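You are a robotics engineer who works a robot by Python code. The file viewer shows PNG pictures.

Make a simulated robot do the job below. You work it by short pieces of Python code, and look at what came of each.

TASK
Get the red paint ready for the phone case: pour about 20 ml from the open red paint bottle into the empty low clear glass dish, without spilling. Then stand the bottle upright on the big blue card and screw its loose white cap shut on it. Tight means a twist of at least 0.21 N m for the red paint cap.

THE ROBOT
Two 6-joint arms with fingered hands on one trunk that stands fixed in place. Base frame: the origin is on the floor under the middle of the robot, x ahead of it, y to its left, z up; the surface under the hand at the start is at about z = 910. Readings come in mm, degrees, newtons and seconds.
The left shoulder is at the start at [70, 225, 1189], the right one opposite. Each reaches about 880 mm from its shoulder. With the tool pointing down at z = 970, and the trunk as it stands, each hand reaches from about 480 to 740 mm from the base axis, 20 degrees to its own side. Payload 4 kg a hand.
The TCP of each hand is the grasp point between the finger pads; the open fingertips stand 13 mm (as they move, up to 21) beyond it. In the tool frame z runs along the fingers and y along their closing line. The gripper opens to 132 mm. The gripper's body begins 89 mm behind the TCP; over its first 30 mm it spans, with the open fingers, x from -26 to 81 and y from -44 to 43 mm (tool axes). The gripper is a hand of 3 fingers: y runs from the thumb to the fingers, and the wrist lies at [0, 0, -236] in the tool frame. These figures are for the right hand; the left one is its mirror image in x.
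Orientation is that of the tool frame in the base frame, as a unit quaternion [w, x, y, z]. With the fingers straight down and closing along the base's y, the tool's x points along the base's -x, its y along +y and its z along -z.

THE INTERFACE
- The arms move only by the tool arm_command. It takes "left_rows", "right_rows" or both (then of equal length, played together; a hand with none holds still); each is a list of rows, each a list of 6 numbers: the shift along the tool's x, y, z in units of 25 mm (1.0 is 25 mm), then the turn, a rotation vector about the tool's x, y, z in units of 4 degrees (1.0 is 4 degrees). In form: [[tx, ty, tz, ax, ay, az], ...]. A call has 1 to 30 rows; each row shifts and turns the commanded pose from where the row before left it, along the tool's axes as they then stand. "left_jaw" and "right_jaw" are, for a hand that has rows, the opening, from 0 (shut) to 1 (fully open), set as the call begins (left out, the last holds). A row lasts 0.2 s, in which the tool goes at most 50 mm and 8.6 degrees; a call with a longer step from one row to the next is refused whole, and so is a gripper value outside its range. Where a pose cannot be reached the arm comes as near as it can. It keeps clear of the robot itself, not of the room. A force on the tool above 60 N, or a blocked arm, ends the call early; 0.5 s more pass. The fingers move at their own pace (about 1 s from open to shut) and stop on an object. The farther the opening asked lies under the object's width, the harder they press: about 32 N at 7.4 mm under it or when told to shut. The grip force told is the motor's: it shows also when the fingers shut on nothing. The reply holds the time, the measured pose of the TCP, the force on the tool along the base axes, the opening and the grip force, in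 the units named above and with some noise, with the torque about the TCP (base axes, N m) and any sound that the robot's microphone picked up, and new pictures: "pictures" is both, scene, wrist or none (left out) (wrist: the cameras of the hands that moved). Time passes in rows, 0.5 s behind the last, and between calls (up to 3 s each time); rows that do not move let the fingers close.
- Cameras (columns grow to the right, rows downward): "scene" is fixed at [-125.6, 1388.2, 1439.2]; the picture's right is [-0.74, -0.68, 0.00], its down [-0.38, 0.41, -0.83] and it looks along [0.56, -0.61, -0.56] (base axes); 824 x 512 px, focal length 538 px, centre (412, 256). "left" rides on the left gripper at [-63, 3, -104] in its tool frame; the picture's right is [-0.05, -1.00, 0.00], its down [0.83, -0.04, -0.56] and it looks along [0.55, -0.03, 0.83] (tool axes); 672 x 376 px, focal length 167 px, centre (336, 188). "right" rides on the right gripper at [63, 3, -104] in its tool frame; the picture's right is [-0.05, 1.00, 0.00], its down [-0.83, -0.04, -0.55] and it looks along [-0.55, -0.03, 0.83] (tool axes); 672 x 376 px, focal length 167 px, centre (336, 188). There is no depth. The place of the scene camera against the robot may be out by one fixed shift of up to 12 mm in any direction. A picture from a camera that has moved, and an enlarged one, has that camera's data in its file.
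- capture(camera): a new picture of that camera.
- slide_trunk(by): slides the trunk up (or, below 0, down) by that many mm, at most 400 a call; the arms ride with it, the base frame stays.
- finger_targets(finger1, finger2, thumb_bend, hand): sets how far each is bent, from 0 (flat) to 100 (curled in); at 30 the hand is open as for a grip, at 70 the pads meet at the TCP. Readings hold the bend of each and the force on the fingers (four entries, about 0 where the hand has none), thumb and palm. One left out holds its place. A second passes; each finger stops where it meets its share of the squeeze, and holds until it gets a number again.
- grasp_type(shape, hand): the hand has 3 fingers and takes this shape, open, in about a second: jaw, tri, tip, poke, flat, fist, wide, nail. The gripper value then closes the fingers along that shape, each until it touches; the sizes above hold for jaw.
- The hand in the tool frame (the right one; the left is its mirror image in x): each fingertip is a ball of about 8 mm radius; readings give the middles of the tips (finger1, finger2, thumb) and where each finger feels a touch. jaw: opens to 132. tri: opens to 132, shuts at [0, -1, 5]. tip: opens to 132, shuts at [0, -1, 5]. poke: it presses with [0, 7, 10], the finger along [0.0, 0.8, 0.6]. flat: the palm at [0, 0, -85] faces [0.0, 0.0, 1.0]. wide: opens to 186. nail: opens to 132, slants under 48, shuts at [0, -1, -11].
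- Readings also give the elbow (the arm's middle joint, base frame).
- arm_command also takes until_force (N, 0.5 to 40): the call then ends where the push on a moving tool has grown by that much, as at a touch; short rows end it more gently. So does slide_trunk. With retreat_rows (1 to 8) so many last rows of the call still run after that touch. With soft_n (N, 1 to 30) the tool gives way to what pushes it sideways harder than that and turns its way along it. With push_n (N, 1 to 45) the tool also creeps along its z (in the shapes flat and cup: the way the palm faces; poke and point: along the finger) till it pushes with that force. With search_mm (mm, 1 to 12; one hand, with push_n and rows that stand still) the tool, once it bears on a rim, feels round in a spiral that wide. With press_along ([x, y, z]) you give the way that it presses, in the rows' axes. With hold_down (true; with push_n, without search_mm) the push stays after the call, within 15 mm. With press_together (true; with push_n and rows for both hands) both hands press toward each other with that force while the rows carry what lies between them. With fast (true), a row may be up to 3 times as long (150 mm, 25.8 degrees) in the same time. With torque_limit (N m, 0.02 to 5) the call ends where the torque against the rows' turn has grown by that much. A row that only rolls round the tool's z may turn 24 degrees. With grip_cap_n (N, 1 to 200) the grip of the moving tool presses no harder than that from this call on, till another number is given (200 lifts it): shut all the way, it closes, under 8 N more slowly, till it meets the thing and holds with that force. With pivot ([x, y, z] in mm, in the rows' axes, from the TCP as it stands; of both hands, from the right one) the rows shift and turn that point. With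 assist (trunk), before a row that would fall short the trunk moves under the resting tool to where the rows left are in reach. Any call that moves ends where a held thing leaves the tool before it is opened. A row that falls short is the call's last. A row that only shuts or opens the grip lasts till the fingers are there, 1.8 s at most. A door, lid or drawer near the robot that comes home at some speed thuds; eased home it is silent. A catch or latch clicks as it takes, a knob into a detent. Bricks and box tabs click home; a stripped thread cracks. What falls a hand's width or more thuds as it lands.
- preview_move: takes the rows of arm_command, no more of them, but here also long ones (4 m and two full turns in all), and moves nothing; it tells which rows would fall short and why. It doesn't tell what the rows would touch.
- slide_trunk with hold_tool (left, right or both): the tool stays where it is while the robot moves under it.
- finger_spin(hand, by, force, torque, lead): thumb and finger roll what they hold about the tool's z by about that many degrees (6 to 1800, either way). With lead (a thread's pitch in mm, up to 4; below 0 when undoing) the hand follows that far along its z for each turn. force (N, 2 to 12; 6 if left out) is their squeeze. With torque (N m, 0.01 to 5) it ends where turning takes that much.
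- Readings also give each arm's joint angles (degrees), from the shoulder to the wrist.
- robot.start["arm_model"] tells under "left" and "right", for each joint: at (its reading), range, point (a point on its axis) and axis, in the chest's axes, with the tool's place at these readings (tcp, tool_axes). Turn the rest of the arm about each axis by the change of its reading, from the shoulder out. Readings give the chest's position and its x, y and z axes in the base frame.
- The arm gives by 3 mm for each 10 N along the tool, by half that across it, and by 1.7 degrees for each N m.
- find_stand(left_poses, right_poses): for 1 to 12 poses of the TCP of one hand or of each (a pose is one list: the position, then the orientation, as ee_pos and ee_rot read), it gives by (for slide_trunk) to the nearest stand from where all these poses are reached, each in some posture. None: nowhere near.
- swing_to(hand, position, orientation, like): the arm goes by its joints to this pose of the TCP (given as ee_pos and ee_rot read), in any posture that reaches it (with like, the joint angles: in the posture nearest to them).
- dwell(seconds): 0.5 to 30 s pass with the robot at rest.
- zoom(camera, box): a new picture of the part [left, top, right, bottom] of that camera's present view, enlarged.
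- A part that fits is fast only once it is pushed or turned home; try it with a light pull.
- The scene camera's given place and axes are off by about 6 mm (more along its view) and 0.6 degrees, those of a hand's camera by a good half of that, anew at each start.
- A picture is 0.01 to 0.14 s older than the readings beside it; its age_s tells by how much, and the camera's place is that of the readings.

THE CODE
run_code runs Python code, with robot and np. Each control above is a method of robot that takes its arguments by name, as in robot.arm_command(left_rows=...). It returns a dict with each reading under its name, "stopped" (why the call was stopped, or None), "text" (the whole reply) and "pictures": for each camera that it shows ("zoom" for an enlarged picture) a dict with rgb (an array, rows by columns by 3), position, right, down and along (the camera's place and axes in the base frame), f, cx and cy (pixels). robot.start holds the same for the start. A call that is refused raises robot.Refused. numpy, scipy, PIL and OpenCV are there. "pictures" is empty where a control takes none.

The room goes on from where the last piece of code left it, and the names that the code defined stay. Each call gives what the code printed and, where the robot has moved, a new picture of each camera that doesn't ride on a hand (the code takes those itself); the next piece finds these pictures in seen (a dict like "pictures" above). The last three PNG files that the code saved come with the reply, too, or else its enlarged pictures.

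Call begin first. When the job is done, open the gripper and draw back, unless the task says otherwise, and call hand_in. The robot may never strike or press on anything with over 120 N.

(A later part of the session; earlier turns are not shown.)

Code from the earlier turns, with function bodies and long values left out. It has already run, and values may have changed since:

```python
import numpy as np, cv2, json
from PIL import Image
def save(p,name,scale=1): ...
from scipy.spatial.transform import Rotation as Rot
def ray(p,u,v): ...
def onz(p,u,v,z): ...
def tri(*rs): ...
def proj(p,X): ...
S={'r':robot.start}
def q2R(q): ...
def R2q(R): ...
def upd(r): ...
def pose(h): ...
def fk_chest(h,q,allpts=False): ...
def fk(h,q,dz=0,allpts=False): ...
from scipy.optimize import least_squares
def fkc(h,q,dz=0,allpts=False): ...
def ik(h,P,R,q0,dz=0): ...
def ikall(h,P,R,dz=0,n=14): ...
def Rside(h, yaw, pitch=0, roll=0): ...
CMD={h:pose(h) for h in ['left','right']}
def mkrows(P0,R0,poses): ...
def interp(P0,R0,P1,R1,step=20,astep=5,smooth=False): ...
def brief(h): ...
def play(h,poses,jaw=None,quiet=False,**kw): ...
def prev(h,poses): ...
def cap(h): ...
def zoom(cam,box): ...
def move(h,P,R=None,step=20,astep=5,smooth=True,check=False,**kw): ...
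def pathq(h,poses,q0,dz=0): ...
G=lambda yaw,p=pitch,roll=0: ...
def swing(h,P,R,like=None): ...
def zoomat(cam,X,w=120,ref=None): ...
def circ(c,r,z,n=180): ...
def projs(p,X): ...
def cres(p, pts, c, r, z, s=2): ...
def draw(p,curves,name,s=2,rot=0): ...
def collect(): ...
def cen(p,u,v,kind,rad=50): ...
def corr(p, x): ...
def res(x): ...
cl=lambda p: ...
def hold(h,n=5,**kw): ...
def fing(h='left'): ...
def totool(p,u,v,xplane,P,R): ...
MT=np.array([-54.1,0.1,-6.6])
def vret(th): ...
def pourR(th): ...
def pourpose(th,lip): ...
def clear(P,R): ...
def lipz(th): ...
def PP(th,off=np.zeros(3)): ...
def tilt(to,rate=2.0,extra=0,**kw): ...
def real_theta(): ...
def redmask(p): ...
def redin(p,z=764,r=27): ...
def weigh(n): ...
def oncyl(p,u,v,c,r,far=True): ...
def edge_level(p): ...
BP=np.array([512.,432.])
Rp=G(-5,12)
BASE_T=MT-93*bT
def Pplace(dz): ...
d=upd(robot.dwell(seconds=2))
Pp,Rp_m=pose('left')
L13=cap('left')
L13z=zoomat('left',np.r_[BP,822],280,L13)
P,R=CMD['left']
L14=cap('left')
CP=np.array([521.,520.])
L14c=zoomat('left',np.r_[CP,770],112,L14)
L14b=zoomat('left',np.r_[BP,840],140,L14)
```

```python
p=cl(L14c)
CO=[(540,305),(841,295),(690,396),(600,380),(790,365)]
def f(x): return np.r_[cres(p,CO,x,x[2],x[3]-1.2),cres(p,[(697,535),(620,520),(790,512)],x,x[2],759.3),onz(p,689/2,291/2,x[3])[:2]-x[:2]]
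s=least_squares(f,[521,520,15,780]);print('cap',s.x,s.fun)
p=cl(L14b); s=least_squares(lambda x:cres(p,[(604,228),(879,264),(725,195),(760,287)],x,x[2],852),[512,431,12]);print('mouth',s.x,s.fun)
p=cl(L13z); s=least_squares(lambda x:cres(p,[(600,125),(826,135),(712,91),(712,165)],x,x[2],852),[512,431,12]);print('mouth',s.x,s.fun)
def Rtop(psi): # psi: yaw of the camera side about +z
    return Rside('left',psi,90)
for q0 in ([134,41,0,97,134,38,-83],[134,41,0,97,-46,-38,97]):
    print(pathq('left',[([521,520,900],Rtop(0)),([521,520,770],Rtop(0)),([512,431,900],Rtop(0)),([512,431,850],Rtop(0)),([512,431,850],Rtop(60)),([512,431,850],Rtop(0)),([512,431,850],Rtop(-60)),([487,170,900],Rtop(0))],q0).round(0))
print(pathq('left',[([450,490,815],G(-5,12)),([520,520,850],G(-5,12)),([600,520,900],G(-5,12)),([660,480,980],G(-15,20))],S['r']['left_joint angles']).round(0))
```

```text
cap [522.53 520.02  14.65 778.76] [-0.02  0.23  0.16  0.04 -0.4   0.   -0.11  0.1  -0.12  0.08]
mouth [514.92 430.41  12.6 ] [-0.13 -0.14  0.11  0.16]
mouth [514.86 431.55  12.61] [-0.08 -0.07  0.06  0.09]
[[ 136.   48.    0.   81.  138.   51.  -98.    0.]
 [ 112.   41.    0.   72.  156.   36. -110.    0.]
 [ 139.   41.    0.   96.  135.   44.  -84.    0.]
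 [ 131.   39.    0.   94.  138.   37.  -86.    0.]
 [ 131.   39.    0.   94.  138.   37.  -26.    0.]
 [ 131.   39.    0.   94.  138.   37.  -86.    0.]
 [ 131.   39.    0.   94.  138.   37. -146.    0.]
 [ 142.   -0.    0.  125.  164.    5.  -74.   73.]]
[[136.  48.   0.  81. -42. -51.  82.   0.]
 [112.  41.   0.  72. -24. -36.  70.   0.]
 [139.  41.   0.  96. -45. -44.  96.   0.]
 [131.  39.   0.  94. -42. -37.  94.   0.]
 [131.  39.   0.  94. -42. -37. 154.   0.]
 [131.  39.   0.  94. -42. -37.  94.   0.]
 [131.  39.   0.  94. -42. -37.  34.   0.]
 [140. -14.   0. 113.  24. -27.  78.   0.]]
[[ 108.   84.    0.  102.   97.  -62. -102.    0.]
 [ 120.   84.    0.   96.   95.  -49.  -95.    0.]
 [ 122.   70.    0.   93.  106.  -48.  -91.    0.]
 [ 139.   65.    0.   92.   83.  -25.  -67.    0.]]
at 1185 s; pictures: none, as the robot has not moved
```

```python
hold('left',4,jaw=0.2,quiet=True)
move('left',[478,520,818],G(-3,12),step=12)
move('left',[540,535,860],G(-3,12),step=15)
move('left',[610,520,920],G(-5,14),step=20)
move('left',[660,480,990],G(-15,15),step=20)
swing('left',[530,500,980],Rtop(0),[145,52,0,85,-45,-58,85])
move('left',[521,520,880],Rtop(0),jaw=0.45)
L15=cap('left'); save(L15,'a.png',2)
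```

```text
left t 1188.9 pos [481.3 522.2 819. ] cmd err [3.3 2.2 1. ] [ 0.1 -0.3 -0.3] F [-0.8, -0.1, -0.1] T [0.01, 0.0, 0.0] open 26.0 0.1 q [105.0, 76.6, 0.0, 96.2, 102.8, -65.6, -96.0] chest z 1188.9 stopped None
left t 1191.7 pos [540.4 537.4 859.5] cmd err [ 0.4  2.4 -0.5] [-0.2  0.   0.3] F [-0.9, 0.0, 0.1] T [0.01, -0.05, -0.03] open 26.0 0.0 q [119.7, 80.2, 0.0, 94.4, 99.8, -50.2, -93.7] chest z 1188.9 stopped None
left t 1193.7 pos [610.3 521.4 921.7] cmd err [0.3 1.4 1.7] [-0.2 -0.3  0.2] F [0.3, 0.7, 0.1] T [-0.01, 0.0, -0.01] open 26.0 0.1 q [132.2, 75.8, 0.0, 94.9, 102.7, -36.2, -92.6] chest z 1188.9 stopped None
left t 1196.3 pos [662.4 481.1 990.1] cmd err [2.4 1.1 0.1] [-0.1  0.1  0. ] F [0.0, -0.4, -0.4] T [0.01, -0.01, 0.04] open 26.0 0.1 q [138.1, 66.3, 0.0, 91.4, 86.8, -30.7, -70.8] chest z 1188.9 stopped None
left t 1199.9 pos [529.3 500.5 980.7] cmd err [-0.7  0.5  0.7] [-0.2  0.5 -0.2] F [-0.2, -0.7, -0.4] T [0.0, 0.0, 0.01] open 26.2 0.0 q [145.7, 44.9, 0.0, 82.9, -41.5, -60.3, 83.9] chest z 1188.9 stopped None
left t 1201.7 pos [520.3 519.7 878.9] cmd err [-0.7 -0.3 -1.1] [-0.5  0.3 -0.1] F [0.4, 0.2, 0.5] T [0.01, 0.01, 0.03] open 58.4 0.1 q [132.6, 47.3, 0.0, 80.7, -40.4, -48.7, 80.4] chest z 1188.9 stopped None
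at 1202 s; pictures: scene, a.png
```

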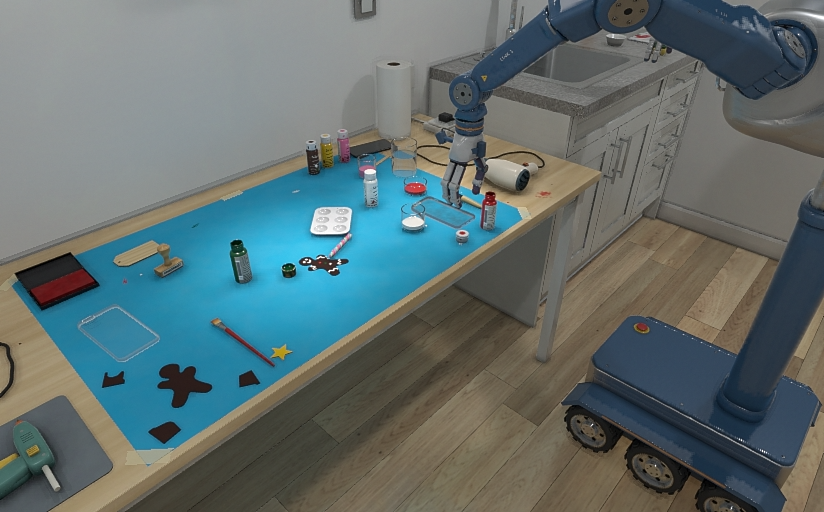

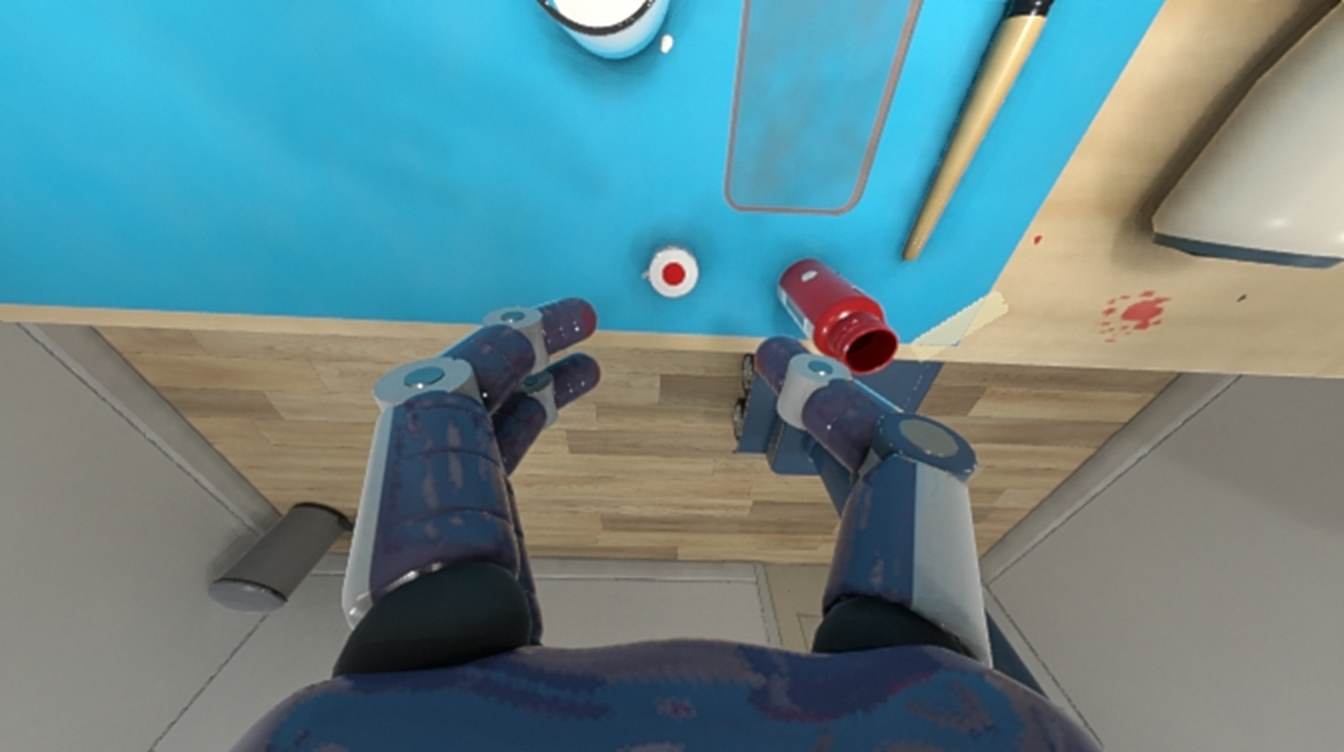

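```python
BP=np.array([513.5,431.])
move('left',[521,520,900],Rtop(0))
move('left',np.r_[BP,900],Rtop(0))
move('left',np.r_[BP,878],Rtop(0),step=10)
MV=[]
for psi in [-110,-20,70]:
    move('left',np.r_[BP,878],Rtop(psi),astep=8); upd(robot.dwell(seconds=0.6))
    MV.append((zoomat('left',np.r_[BP,852],112),pose('left')))
Image.fromarray(np.vstack([np.hstack([m[0]['rgb'] for m in MV[:2]]),np.hstack([MV[2][0]['rgb']]*2)]).astype(np.uint8)).save('a.png')
```

```text
left t 1202.5 pos [520.8 520.7 898.1] cmd err [-0.2  0.7 -1.9] [-0.2  0.2 -0. ] F [-0.1, -0.4, 0.0] T [0.0, 0.0, 0.02] open 58.4 0.0 q [135.7, 47.8, 0.0, 81.2, -41.8, -51.1, 81.2] chest z 1188.9 stopped None
left t 1204.2 pos [514.4 432.2 899.2] cmd err [ 0.9  1.2 -0.8] [-0.1  0.5 -0.1] F [0.6, 0.1, -0.4] T [0.0, -0.01, -0.01] open 58.5 0.2 q [139.0, 40.4, 0.0, 95.5, -43.6, -44.2, 94.7] chest z 1188.9 stopped None
left t 1205.2 pos [514.4 431.  878.5] cmd err [0.9 0.  0.5] [-0.3  0.5 -0. ] F [-0.7, -0.6, 0.0] T [-0.01, 0.0, -0.01] open 58.5 0.1 q [135.7, 39.8, 0.0, 95.0, -42.7, -41.3, 94.3] chest z 1188.9 stopped None
left t 1209.8 pos [512.6 431.9 878.4] cmd err [-0.9  0.9  0.4] [ 0.1  0.2 -0.3] F [1.1, -0.4, 0.8] T [0.01, 0.0, 0.03] open 58.5 0.1 q [136.0, 39.8, 0.0, 95.7, -44.0, -41.0, -14.6] chest z 1188.9 stopped None
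left t 1214.2 pos [514.1 431.4 877.6] cmd err [ 0.6  0.4 -0.4] [-0.1  0.6 -0. ] F [0.1, -0.8, -0.4] T [-0.03, -0.01, -0.01] open 58.5 0.1 q [135.7, 39.7, 0.0, 95.2, -43.2, -41.2, 74.9] chest z 1188.9 stopped None
left t 1218.6 pos [514.7 429.7 878.5] cmd err [ 1.2 -1.3  0.5] [ 0.2  0.1 -0. ] F [0.6, -0.5, 1.0] T [0.02, 0.01, -0.01] open 58.5 0.0 q [135.8, 39.5, 0.0, 95.4, -43.6, -40.9, 165.3] chest z 1188.9 stopped None
at 1219 s; pictures: scene, a.png
```

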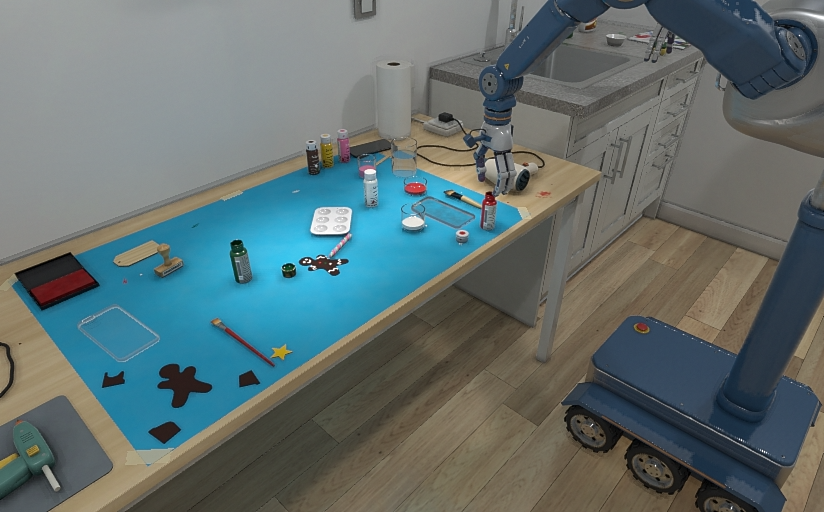

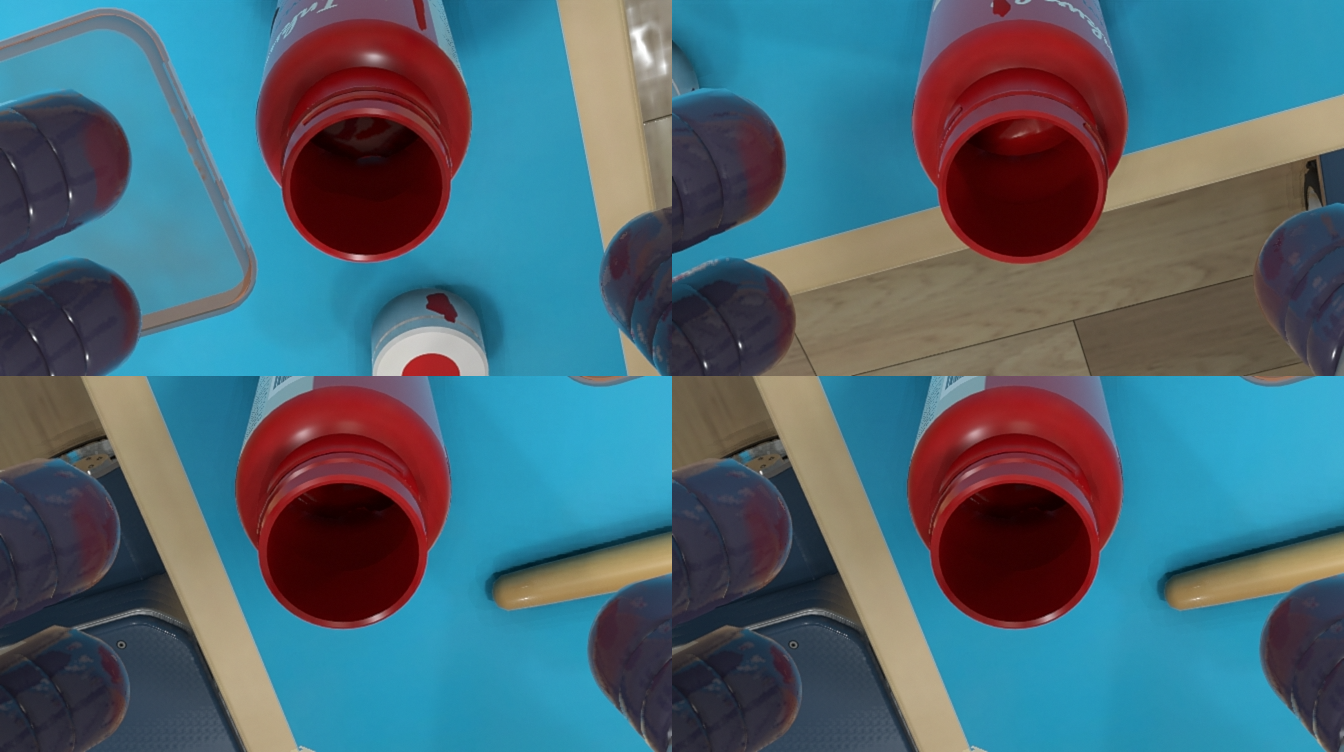

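```python
PT=[[(290,187),(443,187),(365,114),(365,255)],[(274,189),(427,189),(350,118),(350,257)],[(266,177),(419,177),(342,107),(342,246)]]
cs=[]
for (p,(P,R)),pts in zip(MV,PT):
    s=least_squares(lambda x:cres(cl(p),pts,x,x[2],852,1),[512,431,11]); cs.append(s.x[:2]); print(s.x,P,R.T@(np.r_[s.x[:2],852]-P))
cs=np.array(cs)
# centre = c + Rz(psi) e
A=np.vstack([np.c_[np.eye(2),Rot.from_euler('z',a,degrees=True).as_matrix()[:2,:2]] for a in (-110,-20,70)])
x=np.linalg.lstsq(A,cs.ravel(),rcond=None)[0]; print(x,(A@x-cs.ravel()).round(2))
BP=x[:2]; EV=x[2:]
move('left',np.r_[BP,900],Rtop(70))
move('left',[522,520,900],Rtop(70))
move('left',[522,520,806],Rtop(70),jaw=0.42,step=12)
upd(robot.dwell(seconds=0.6))
C1=zoomat('left',[522,520,779],168); save(C1,'a.png',2)
uv,d=cen(C1,336,188,'r'); print(uv,onz(cl(C1),*uv,778.8),pose('left')[0])
save(zoom('scene',[430,170,520,250]),'b.png')
```

```text
[511.69 431.37  11.06] [512.7 431.9 878.4] [-0.86 -0.65 26.4 ]
[513.24 431.21  10.9 ] [514.1 431.2 877.5] [ 0.57 -0.14 25.51]
[512.25 432.26  10.95] [514.6 429.7 878.5] [-1.53  3.   26.51]
[512.18 431.73   0.73  -0.12] [ 0.13 -0.29 -0.42  0.16  0.29  0.13]
left t 1220.1 pos [511.5 431.2 899.3] cmd err [-0.7 -0.5 -0.7] [ 0.3  0.  -0.2] F [-0.5, 0.5, -0.9] T [-0.01, 0.0, -0.03] open 58.5 0.0 q [139.8, 40.8, 0.0, 96.8, -45.5, -43.9, 166.5] chest z 1188.9 stopped None
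left t 1221.8 pos [522.2 520.4 899.9] cmd err [ 0.2  0.4 -0.1] [-0.3 -0.1  0. ] F [0.6, 0.1, 0.3] T [-0.03, 0.02, -0.02] open 58.5 0.1 q [135.7, 47.7, 0.0, 81.2, -41.7, -50.9, 151.4] chest z 1188.9 stopped None
left t 1224.5 pos [521.1 519.9 805.2] cmd err [-0.9 -0.1 -0.8] [-0.3  0.1  0. ] F [0.5, 0.4, -0.4] T [0.03, -0.03, -0.02] open 56.0 0.1 q [119.1, 43.6, 0.0, 75.8, -30.3, -39.6, 144.3] chest z 1188.9 stopped None
[340.12 194.14] [520.26 519.31 778.8 ] [521.1 519.9 805.3]
at 1225 s; pictures: scene, a.png, b.png
```

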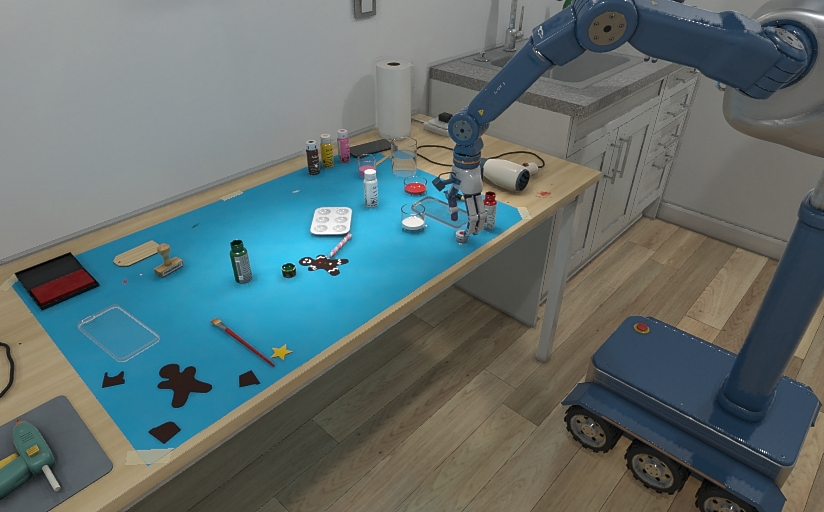

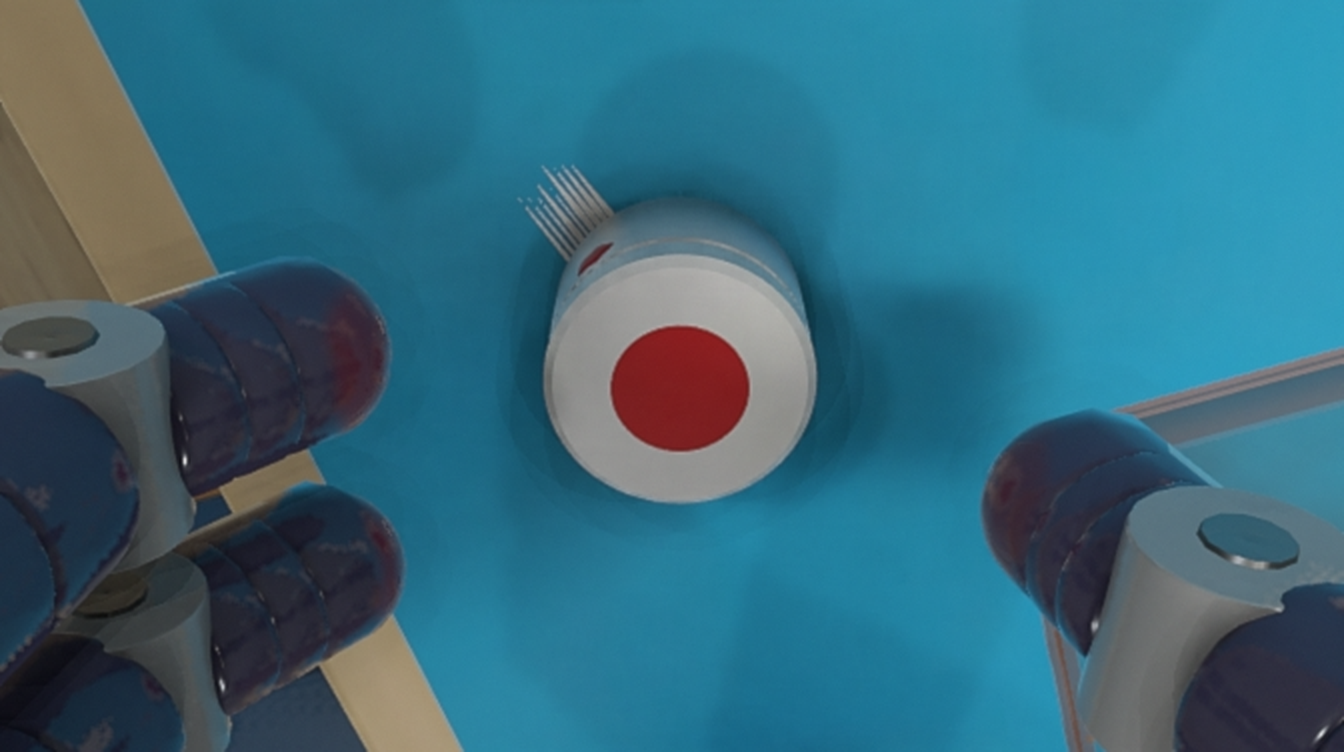

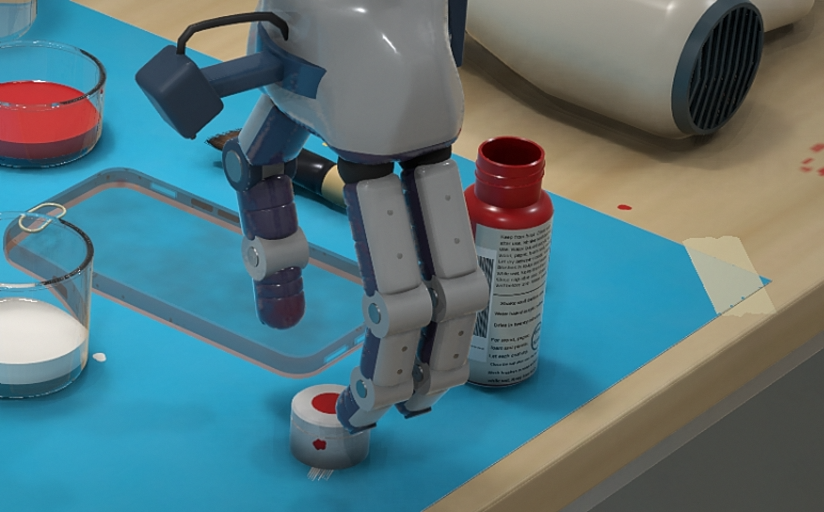

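```python
CP=np.array([519.9,518.7])
def servo(h,P,R,n=3,tol=0.5):
    # nudge the command so that the measured pose comes to the wanted one
    for i in range(n):
        p,r=pose(h); e=np.array(P)-p; er=Rot.from_matrix(R@r.T).as_rotvec()
        if np.linalg.norm(e)<tol and np.degrees(np.linalg.norm(er))<0.3: break
        play(h,[(CMD[h][0]+0.8*e,Rot.from_rotvec(0.8*er).as_matrix()@CMD[h][1])]*2,quiet=True)
    p,r=pose(h); print('servo err',(p-P).round(2),np.degrees(Rot.from_matrix(r@R.T).as_rotvec()).round(2))
Rc=Rtop(70)
Pc=np.r_[CP,776.3]-Rc@np.array([0,1.3,0])
move('left',Pc+[0,0,8],Rc,step=6,jaw=0.38)
move('left',Pc,Rc,step=2,smooth=False,until_force=4)
servo('left',Pc,Rc)
C2=zoomat('left',np.r_[CP,779],168); save(C2,'a.png',2)
r=hold('left',8,jaw=0.0,grip_cap_n=6); fing()
r=hold('left',5,jaw=0.0,grip_cap_n=20); fing()
C3=zoomat('left',np.r_[CP,779],168); save(C3,'b.png',2)
save(zoom('scene',[440,205,490,255]),'c.png')
```

```text
left t 1226.6 pos [522.2 517.6 784.3] cmd err [ 1.1 -0.7  0. ] [-0.2  0.1  0. ] F [-0.2, -0.1, 0.4] T [0.01, -0.03, 0.02] open 50.4 0.1 q [115.0, 42.2, 0.0, 74.2, -26.4, -37.2, 142.1] chest z 1188.9 stopped None
left t 1227.7 pos [520.9 517.5 775.7] cmd err [-0.2 -0.8 -0.6] [-0.2  0.1  0. ] F [-0.2, 0.3, -0.5] T [0.01, -0.03, -0.02] open 50.4 0.0 q [113.7, 41.9, 0.0, 73.6, -25.1, -36.7, 141.2] chest z 1188.9 stopped None
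servo err [ 0.28 -0.56 -0.4 ] [-0.61  0.27  0.21]
left t 1232.6 pos [521.2 517.6 776. ] cmd err [ 0.  -0.3 -0.4] [-0.3  0.2 -0.1] F [0.0, -0.5, 0.4] T [-0.03, -0.02, 0.0] open 23.1 4.0 q [113.4, 41.7, 0.0, 73.0, -24.3, -37.1, 140.6] chest z 1188.9 stopped None
{'left_bend': [63.0, 64.0, 63.0], 'left_finger forces': [2.2, 1.4, 0.0, 0.0, 3.3, 0.1], 'left_fingertips': [[-11.8, 20.1, 4.9], [11.3, 19.4, 4.7], [0.0, -20.0, 3.3]], 'left_mean force': [0.0, 0.09, 0.13], 'left_touch': [[-9.3, 13.8, 5.5], [7.7, 12.9, 5.2], [-2.0, -13.2, 4.0]]}
left t 1233.7 pos [521.2 517.6 775.9] cmd err [ 0.  -0.3 -0.5] [-0.3  0.2 -0.1] F [0.5, -0.1, -0.2] T [0.0, 0.0, -0.02] open 23.4 13.6 q [113.4, 41.7, 0.0, 73.0, -24.3, -37.1, 140.6] chest z 1188.9 stopped None
{'left_bend': [63.0, 65.0, 63.0], 'left_finger forces': [7.1, 4.8, 0.1, 0.1, 11.8, 0.0], 'left_fingertips': [[-12.1, 18.9, 4.3], [12.0, 16.9, 3.9], [0.8, -19.3, 3.1]], 'left_mean force': [-0.03, -0.09, -0.09], 'left_touch': [[-9.5, 13.4, 4.7], [7.2, 13.4, 3.7], [-2.1, -13.2, 2.2]]}
at 1234 s; pictures: scene, a.png, b.png, c.png
```

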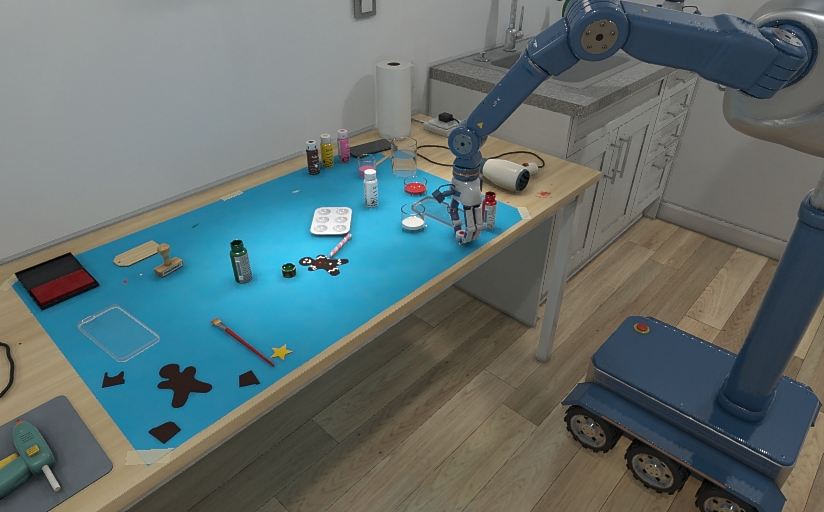

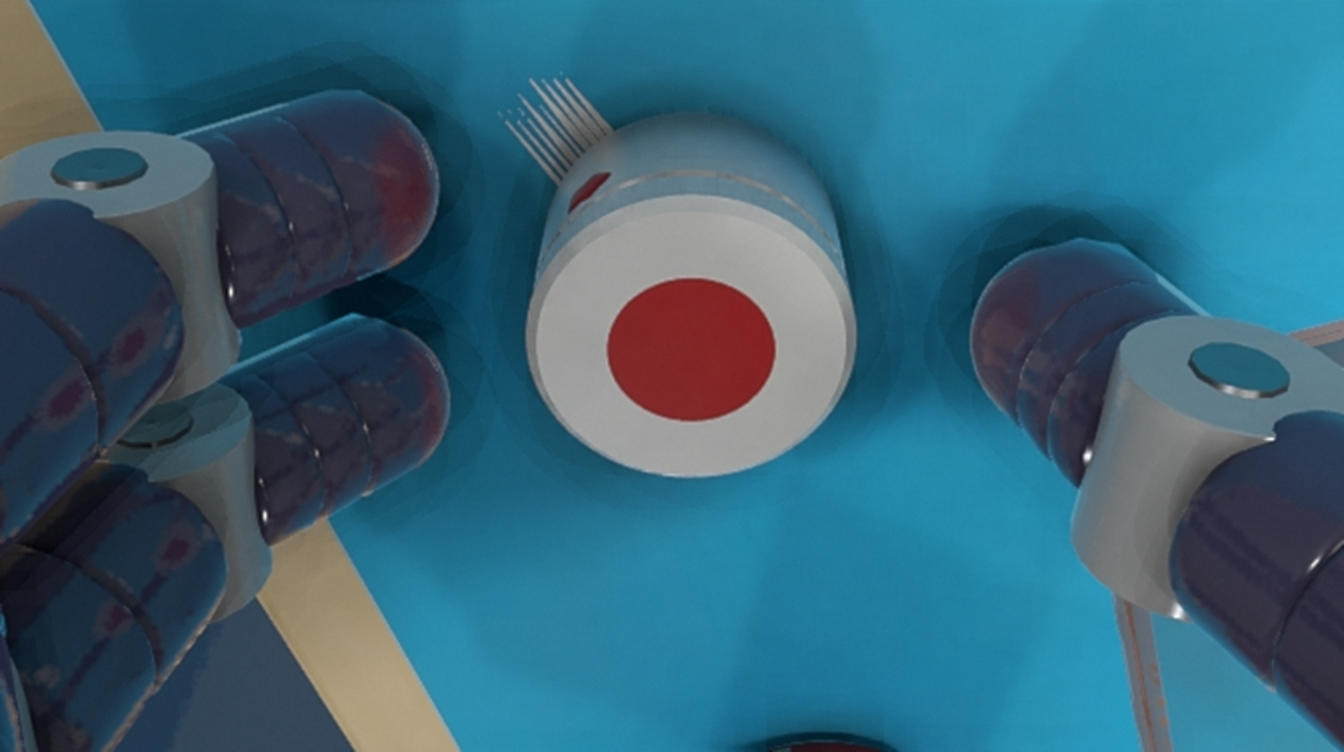

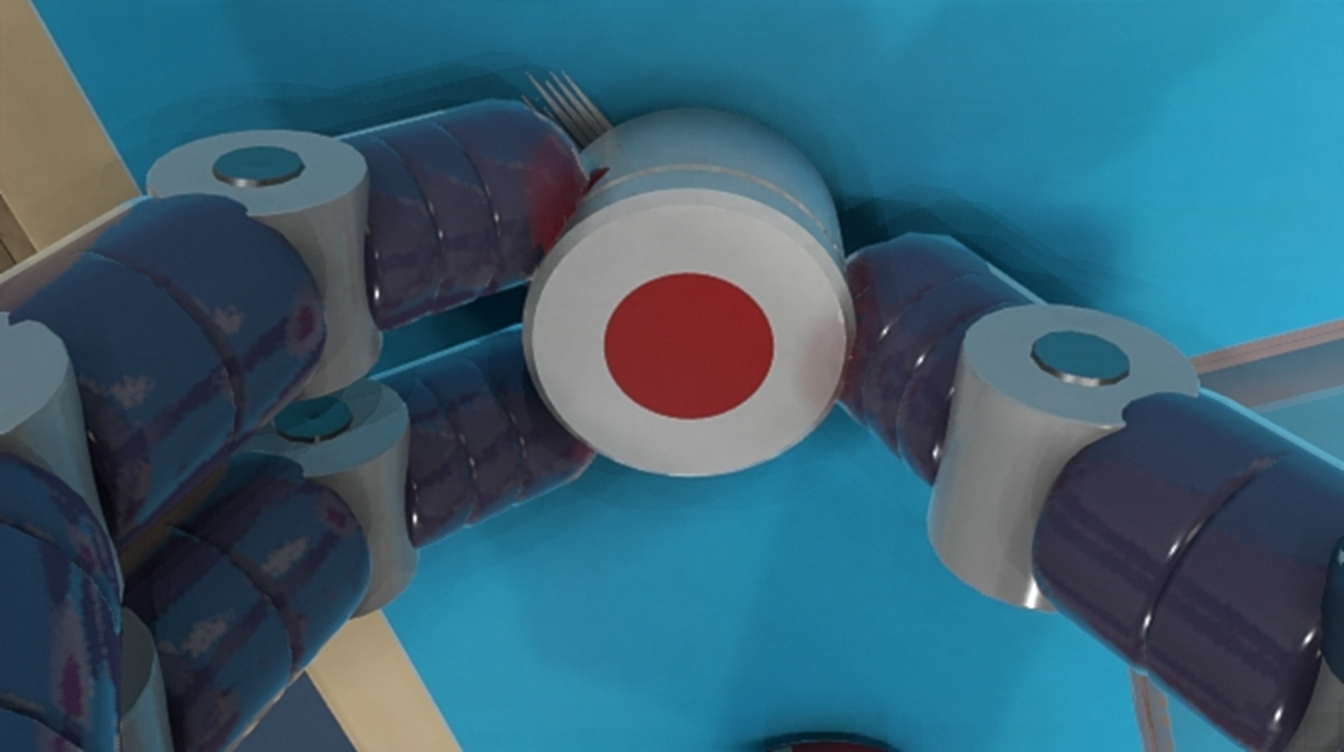

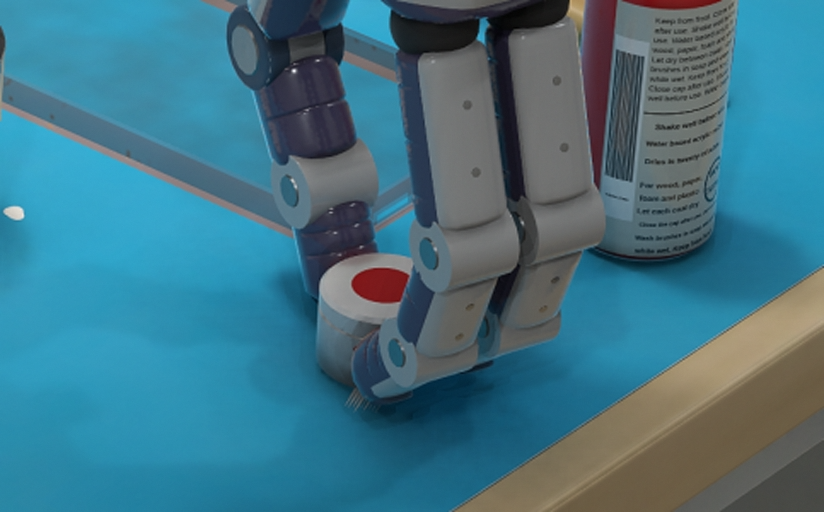

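```python
def capfit(p,P,R,ztool):
    uv,d=cen(p,*proj(p,P+R@np.array([0,0,ztool])),'r')
    o,dd=ray(cl(p),*uv); o=R.T@(o-P); dd=R.T@dd
    m=redmask(p).astype(np.uint8); n,lab,st,ce=cv2.connectedComponentsWithStats(m); i=lab[int(uv[1]),int(uv[0])]
    cn=max(cv2.findContours((lab==i).astype(np.uint8),cv2.RETR_EXTERNAL,cv2.CHAIN_APPROX_NONE)[0],key=len)
    return (o+dd*(ztool-o[2])/dd[2]).round(2), np.round(np.r_[cv2.fitEllipse(cn)[1],cv2.fitEllipse(cn)[2]],1)
P,R=pose('left'); ZT=P[2]-778.8
print('before',capfit(C2,P,R,ZT),'gripped',capfit(C3,P,R,ZT))
r=hold('left',10,jaw=0.0,grip_cap_n=35); fing()
C4=zoomat('left',np.r_[CP,779],168); P,R=pose('left'); print(capfit(C4,P,R,ZT))
move('left',Pc+[0,0,40],Rc,step=8); fing()
P,R=pose('left'); C5=zoomat('left',P+R@np.array([0,0,ZT]),168); print(capfit(C5,P,R,ZT)); save(C5,'a.png',2)
save(zoom('scene',[440,195,490,245]),'c.png')
```

```text
before (array([-3.31,  2.45, -2.9 ]), array([69.5, 82.2, 89.4])) gripped (array([-3.58,  2.75, -2.9 ]), array([71.1, 82.9, 92.1]))
left t 1235.8 pos [521.2 517.6 776. ] cmd err [ 0.  -0.3 -0.4] [-0.3  0.2 -0.1] F [-0.2, 0.2, 0.8] T [0.04, 0.0, -0.01] open 22.8 22.6 q [113.4, 41.7, 0.0, 73.0, -24.3, -37.1, 140.6] chest z 1188.9 stopped None
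{'left_bend': [63.0, 65.0, 64.0], 'left_finger forces': [11.5, 7.6, 0.0, 0.0, 18.7, 0.1], 'left_fingertips': [[-12.1, 18.9, 4.3], [12.0, 16.9, 3.9], [0.4, -17.2, 3.6]], 'left_mean force': [-0.06, -0.09, 0.01], 'left_touch': [[-10.9, 14.0, 4.9], [7.7, 14.0, 3.9], [-1.9, -12.5, 3.8]]}
(array([-3.88,  3.1 , -2.9 ]), array([71.4, 83.2, 93. ]))
left t 1237.8 pos [521.7 518.1 817.6] cmd err [ 0.6 -0.2  1.3] [-0.4  0.3 -0. ] F [0.0, 0.3, 0.0] T [0.02, -0.01, 0.02] open 22.8 22.8 q [121.4, 44.1, 0.0, 77.2, -32.4, -40.9, 145.8] chest z 1188.9 stopped None
{'left_bend': [63.0, 65.0, 64.0], 'left_finger forces': [11.5, 7.5, 0.0, 0.1, 18.7, 0.0], 'left_fingertips': [[-12.1, 18.9, 4.3], [12.0, 16.9, 3.9], [0.4, -17.2, 3.6]], 'left_mean force': [-0.06, -0.09, 0.01], 'left_touch': [[-10.2, 14.0, 5.0], [7.1, 13.6, 4.2], [-2.3, -12.8, 3.1]]}
(array([-1.35,  2.55, -2.9 ]), array([71.5, 83.3, 92.4]))
at 1238 s; pictures: scene, a.png, c.png
```

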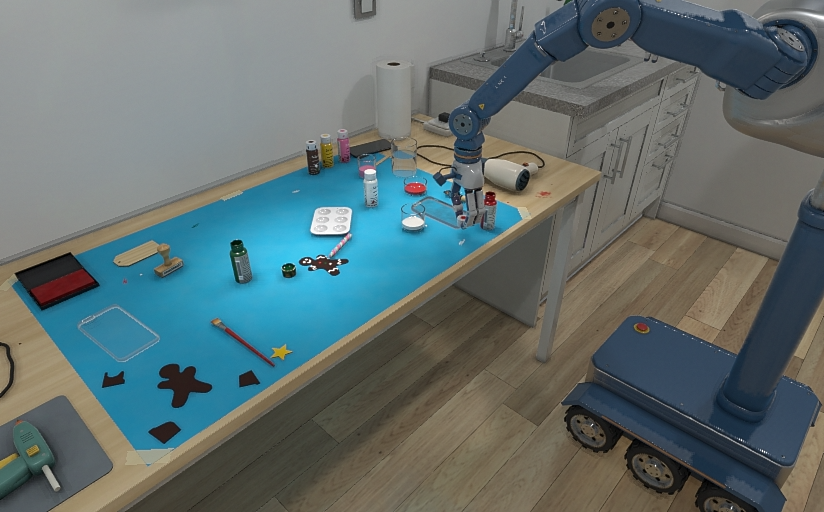

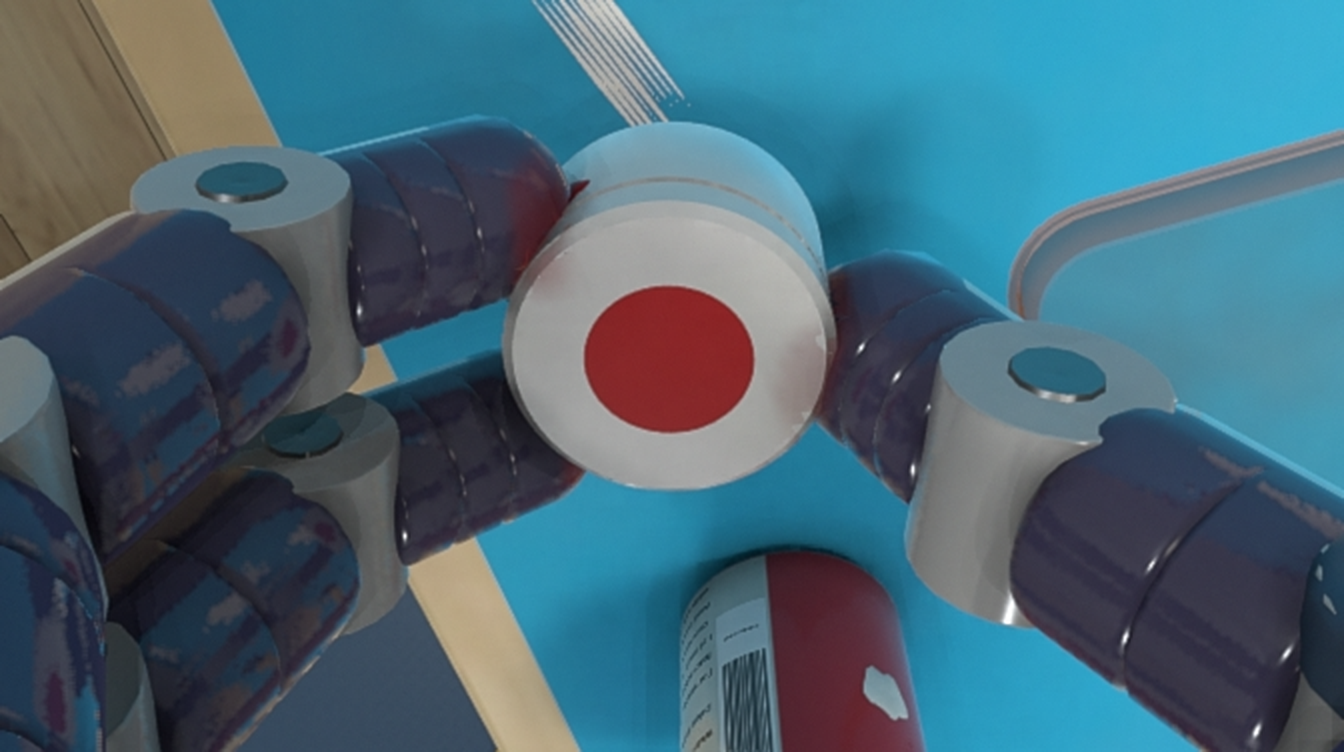

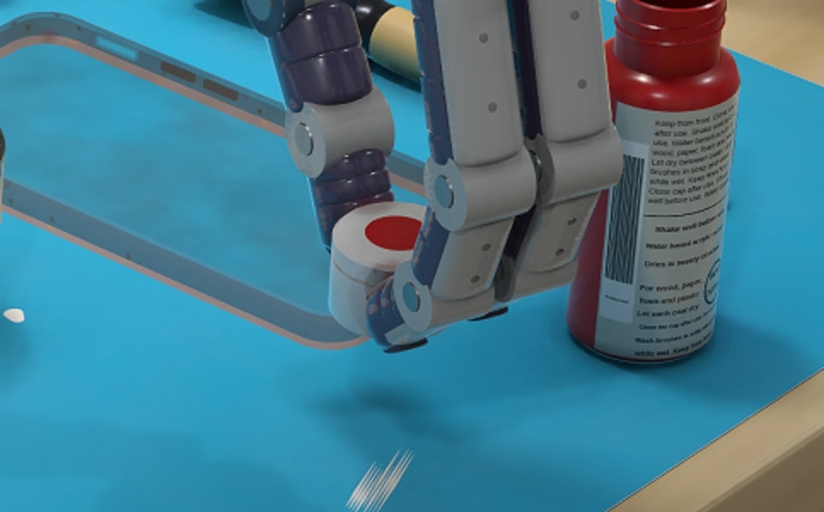

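```python
upd(robot.dwell(seconds=1)); P,R=pose('left'); pf=cap('left')
CT={'position':R.T@(pf['position']-P),'right':R.T@pf['right'],'down':R.T@pf['down'],'along':R.T@pf['along']}
print(CT)
def intool(p):
    q=dict(p); q.update(CT); return cl(q)
def dotcontour(p,uv0):
    im=p['rgb'].astype(np.float32); g=cv2.resize(im[...,1],None,fx=4,fy=4,interpolation=cv2.INTER_CUBIC)
    u,v=int(uv0[0]*4),int(uv0[1]*4); lo=np.median(g[v-20:v+20,u-20:u+20]); hi=np.median(g[v-10:v+10,u+215:u+235])
    m=(g<(lo+hi)/2).astype(np.uint8); n,lab=cv2.connectedComponents(m)
    cn=max(cv2.findContours((lab==lab[v,u]).astype(np.uint8),cv2.RETR_EXTERNAL,cv2.CHAIN_APPROX_NONE)[0],key=len)
    return (cn[::8,0,:]+0.5)/4
def dotres(pt,pts,c,n,r):
    out=[]
    for u,v in pts:
        o,d=ray(pt,u,v); X=o+d*((c-o)@n)/(d@n); out.append(np.linalg.norm(X-c)-r)
    return np.array(out)
def nrm(a,b): n=np.array([a,b,1.]); return n/np.linalg.norm(n)
def capdot(p,rd=None,z=None):
    uv,_=cen(p,336,180,'r'); pts=dotcontour(p,uv); pt=intool(p)
    if rd is None:
        s=least_squares(lambda x:dotres(pt,pts,np.r_[x[:2],z],nrm(*x[2:4]),x[4]),[0,0,0,0,7.4]); return s.x[:2],np.degrees(s.x[2:4]),s.x[4],s.fun.std()
    s=least_squares(lambda x:dotres(pt,pts,x[:3],nrm(*x[3:5]),rd),[0,0,-3,0,0]); return s.x[:3],np.degrees(s.x[3:5]),s.fun.std()
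a=capdot(C2,z=-2.9); print('on card',a); RD=a[2]
print('C1',capdot(C1,RD))
for nm,c in [('C3',C3),('C4',C4),('C5',C5)]: print(nm,capdot(c,RD))
C6=zoomat('left',P+R@np.array([0,0,ZT]),168); print(capdot(C6,RD))
```

```text
{'position': array([ -62.13,    3.46, -103.27]), 'right': array([-0.05, -1.  , -0.  ]), 'down': array([ 0.83, -0.04, -0.56]), 'along': array([ 0.55, -0.03,  0.83])}
on card (array([-0.43,  1.88]), array([-0.61, -0.2 ]), np.float64(7.371410294566995), np.float64(0.020590485660169515))
C1 (array([ 1.13,  1.11, 26.37]), array([-0.48, -0.32]), np.float64(0.0192827178954742))
C3 (array([-1.23,  2.15, -3.64]), array([ 0.05, -1.17]), np.float64(0.01814012874209637))
C4 (array([-1.5 ,  2.5 , -3.71]), array([ 0.37, -1.44]), np.float64(0.01827897141527762))
C5 (array([-1.59,  2.5 , -3.79]), array([ 0.25, -1.52]), np.float64(0.017508655642401106))
(array([-1.61,  2.5 , -3.84]), array([ 0.19, -1.54]), np.float64(0.01782427135362907))
at 1239 s; pictures: scene, 396_zoom.png
```

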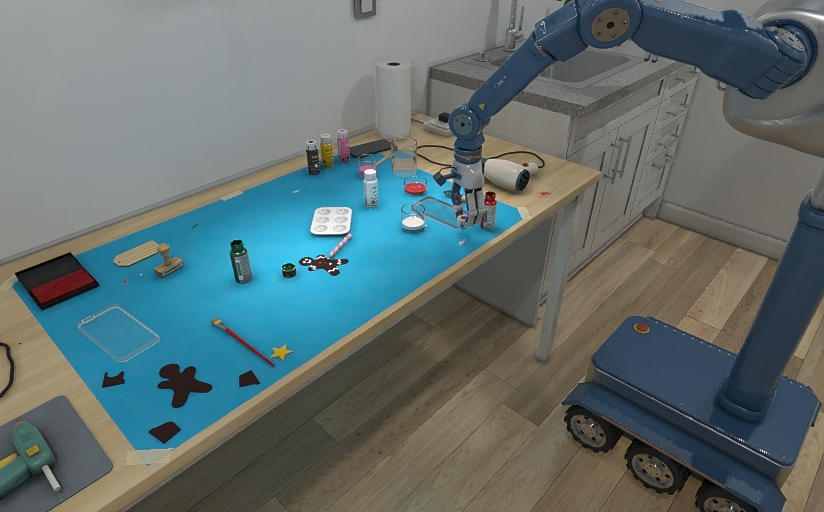

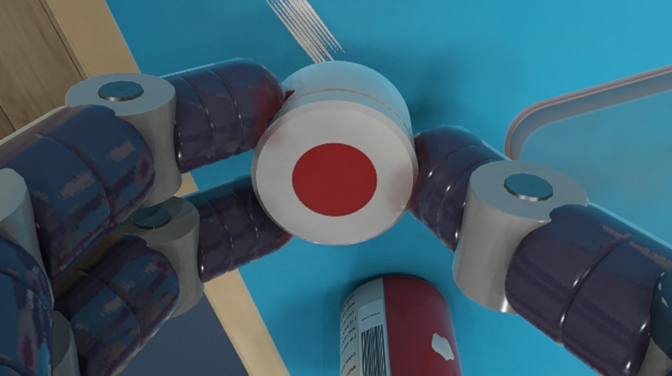

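```python
CN=nrm(*np.radians([0.2,-1.5])); CB=np.array([-1.2,2.05,15.7])
def alignR(n):
    ax=np.cross(n,[0,0,1.]); return Rot.from_rotvec(ax/np.linalg.norm(ax)*np.arcsin(np.linalg.norm(ax))).as_matrix()
def cappose(X,psi):
    R=Rtop(psi)@alignR(CN); return np.array(X,float)-R@CB,R
move('left',*cappose(np.r_[CP,880],70),step=15)
move('left',*cappose(np.r_[BP,880],70),step=15)
move('left',*cappose(np.r_[BP,857],70),step=6)
upd(robot.dwell(seconds=0.6)); servo('left',*cappose(np.r_[BP,857],70))
P,R=pose('left'); C7=zoomat('left',np.r_[BP,858],140); print(capdot(zoomat('left',P+R@np.array([0,0,ZT]),168),RD))
X=P+R@CB; print(X)
draw(cl(C7),[(circ(BP,12.5,852),(255,255,0)),(circ(BP,17.5,828),(0,255,0)),(circ(X,14.65,X[2]),(0,255,255))],'a.png')
save(zoom('scene',[465,172,515,232]),'c.png')
```

```text
left t 1240.8 pos [522.7 515.9 895.6] cmd err [ 0.9 -0.8 -0. ] [-0.5  0.5 -0. ] F [-0.6, -0.2, 0.1] T [0.0, 0.02, -0.02] open 22.8 22.7 q [134.1, 45.9, 0.0, 80.8, -40.6, -51.5, 151.6] chest z 1188.9 stopped None
left t 1242.8 pos [514.1 428.5 894.6] cmd err [ 0.  -1.2 -1. ] [-0.4  0.4 -0.2] F [0.2, 0.0, -0.5] T [0.0, 0.02, -0.03] open 22.4 22.9 q [137.4, 38.4, 0.0, 94.8, -41.8, -44.4, 164.5] chest z 1188.9 stopped None
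left t 1244.2 pos [514.4 429.5 872.9] cmd err [ 0.3 -0.2  0.3] [-0.6  0.4 -0. ] F [0.0, -0.1, -0.3] T [-0.04, 0.03, -0.01] open 22.3 22.7 q [133.8, 37.8, 0.0, 93.8, -40.7, -41.6, 163.7] chest z 1188.9 stopped None
servo err [ 1.04 -1.11  0.46] [-0.29  0.07 -0.2 ]
(array([-1.9 ,  2.44, -3.99]), array([ 0.23, -1.47]), np.float64(0.017750146306012266))
[513.21 430.55 857.46]
at 1247 s; pictures: scene, a.png, c.png
```

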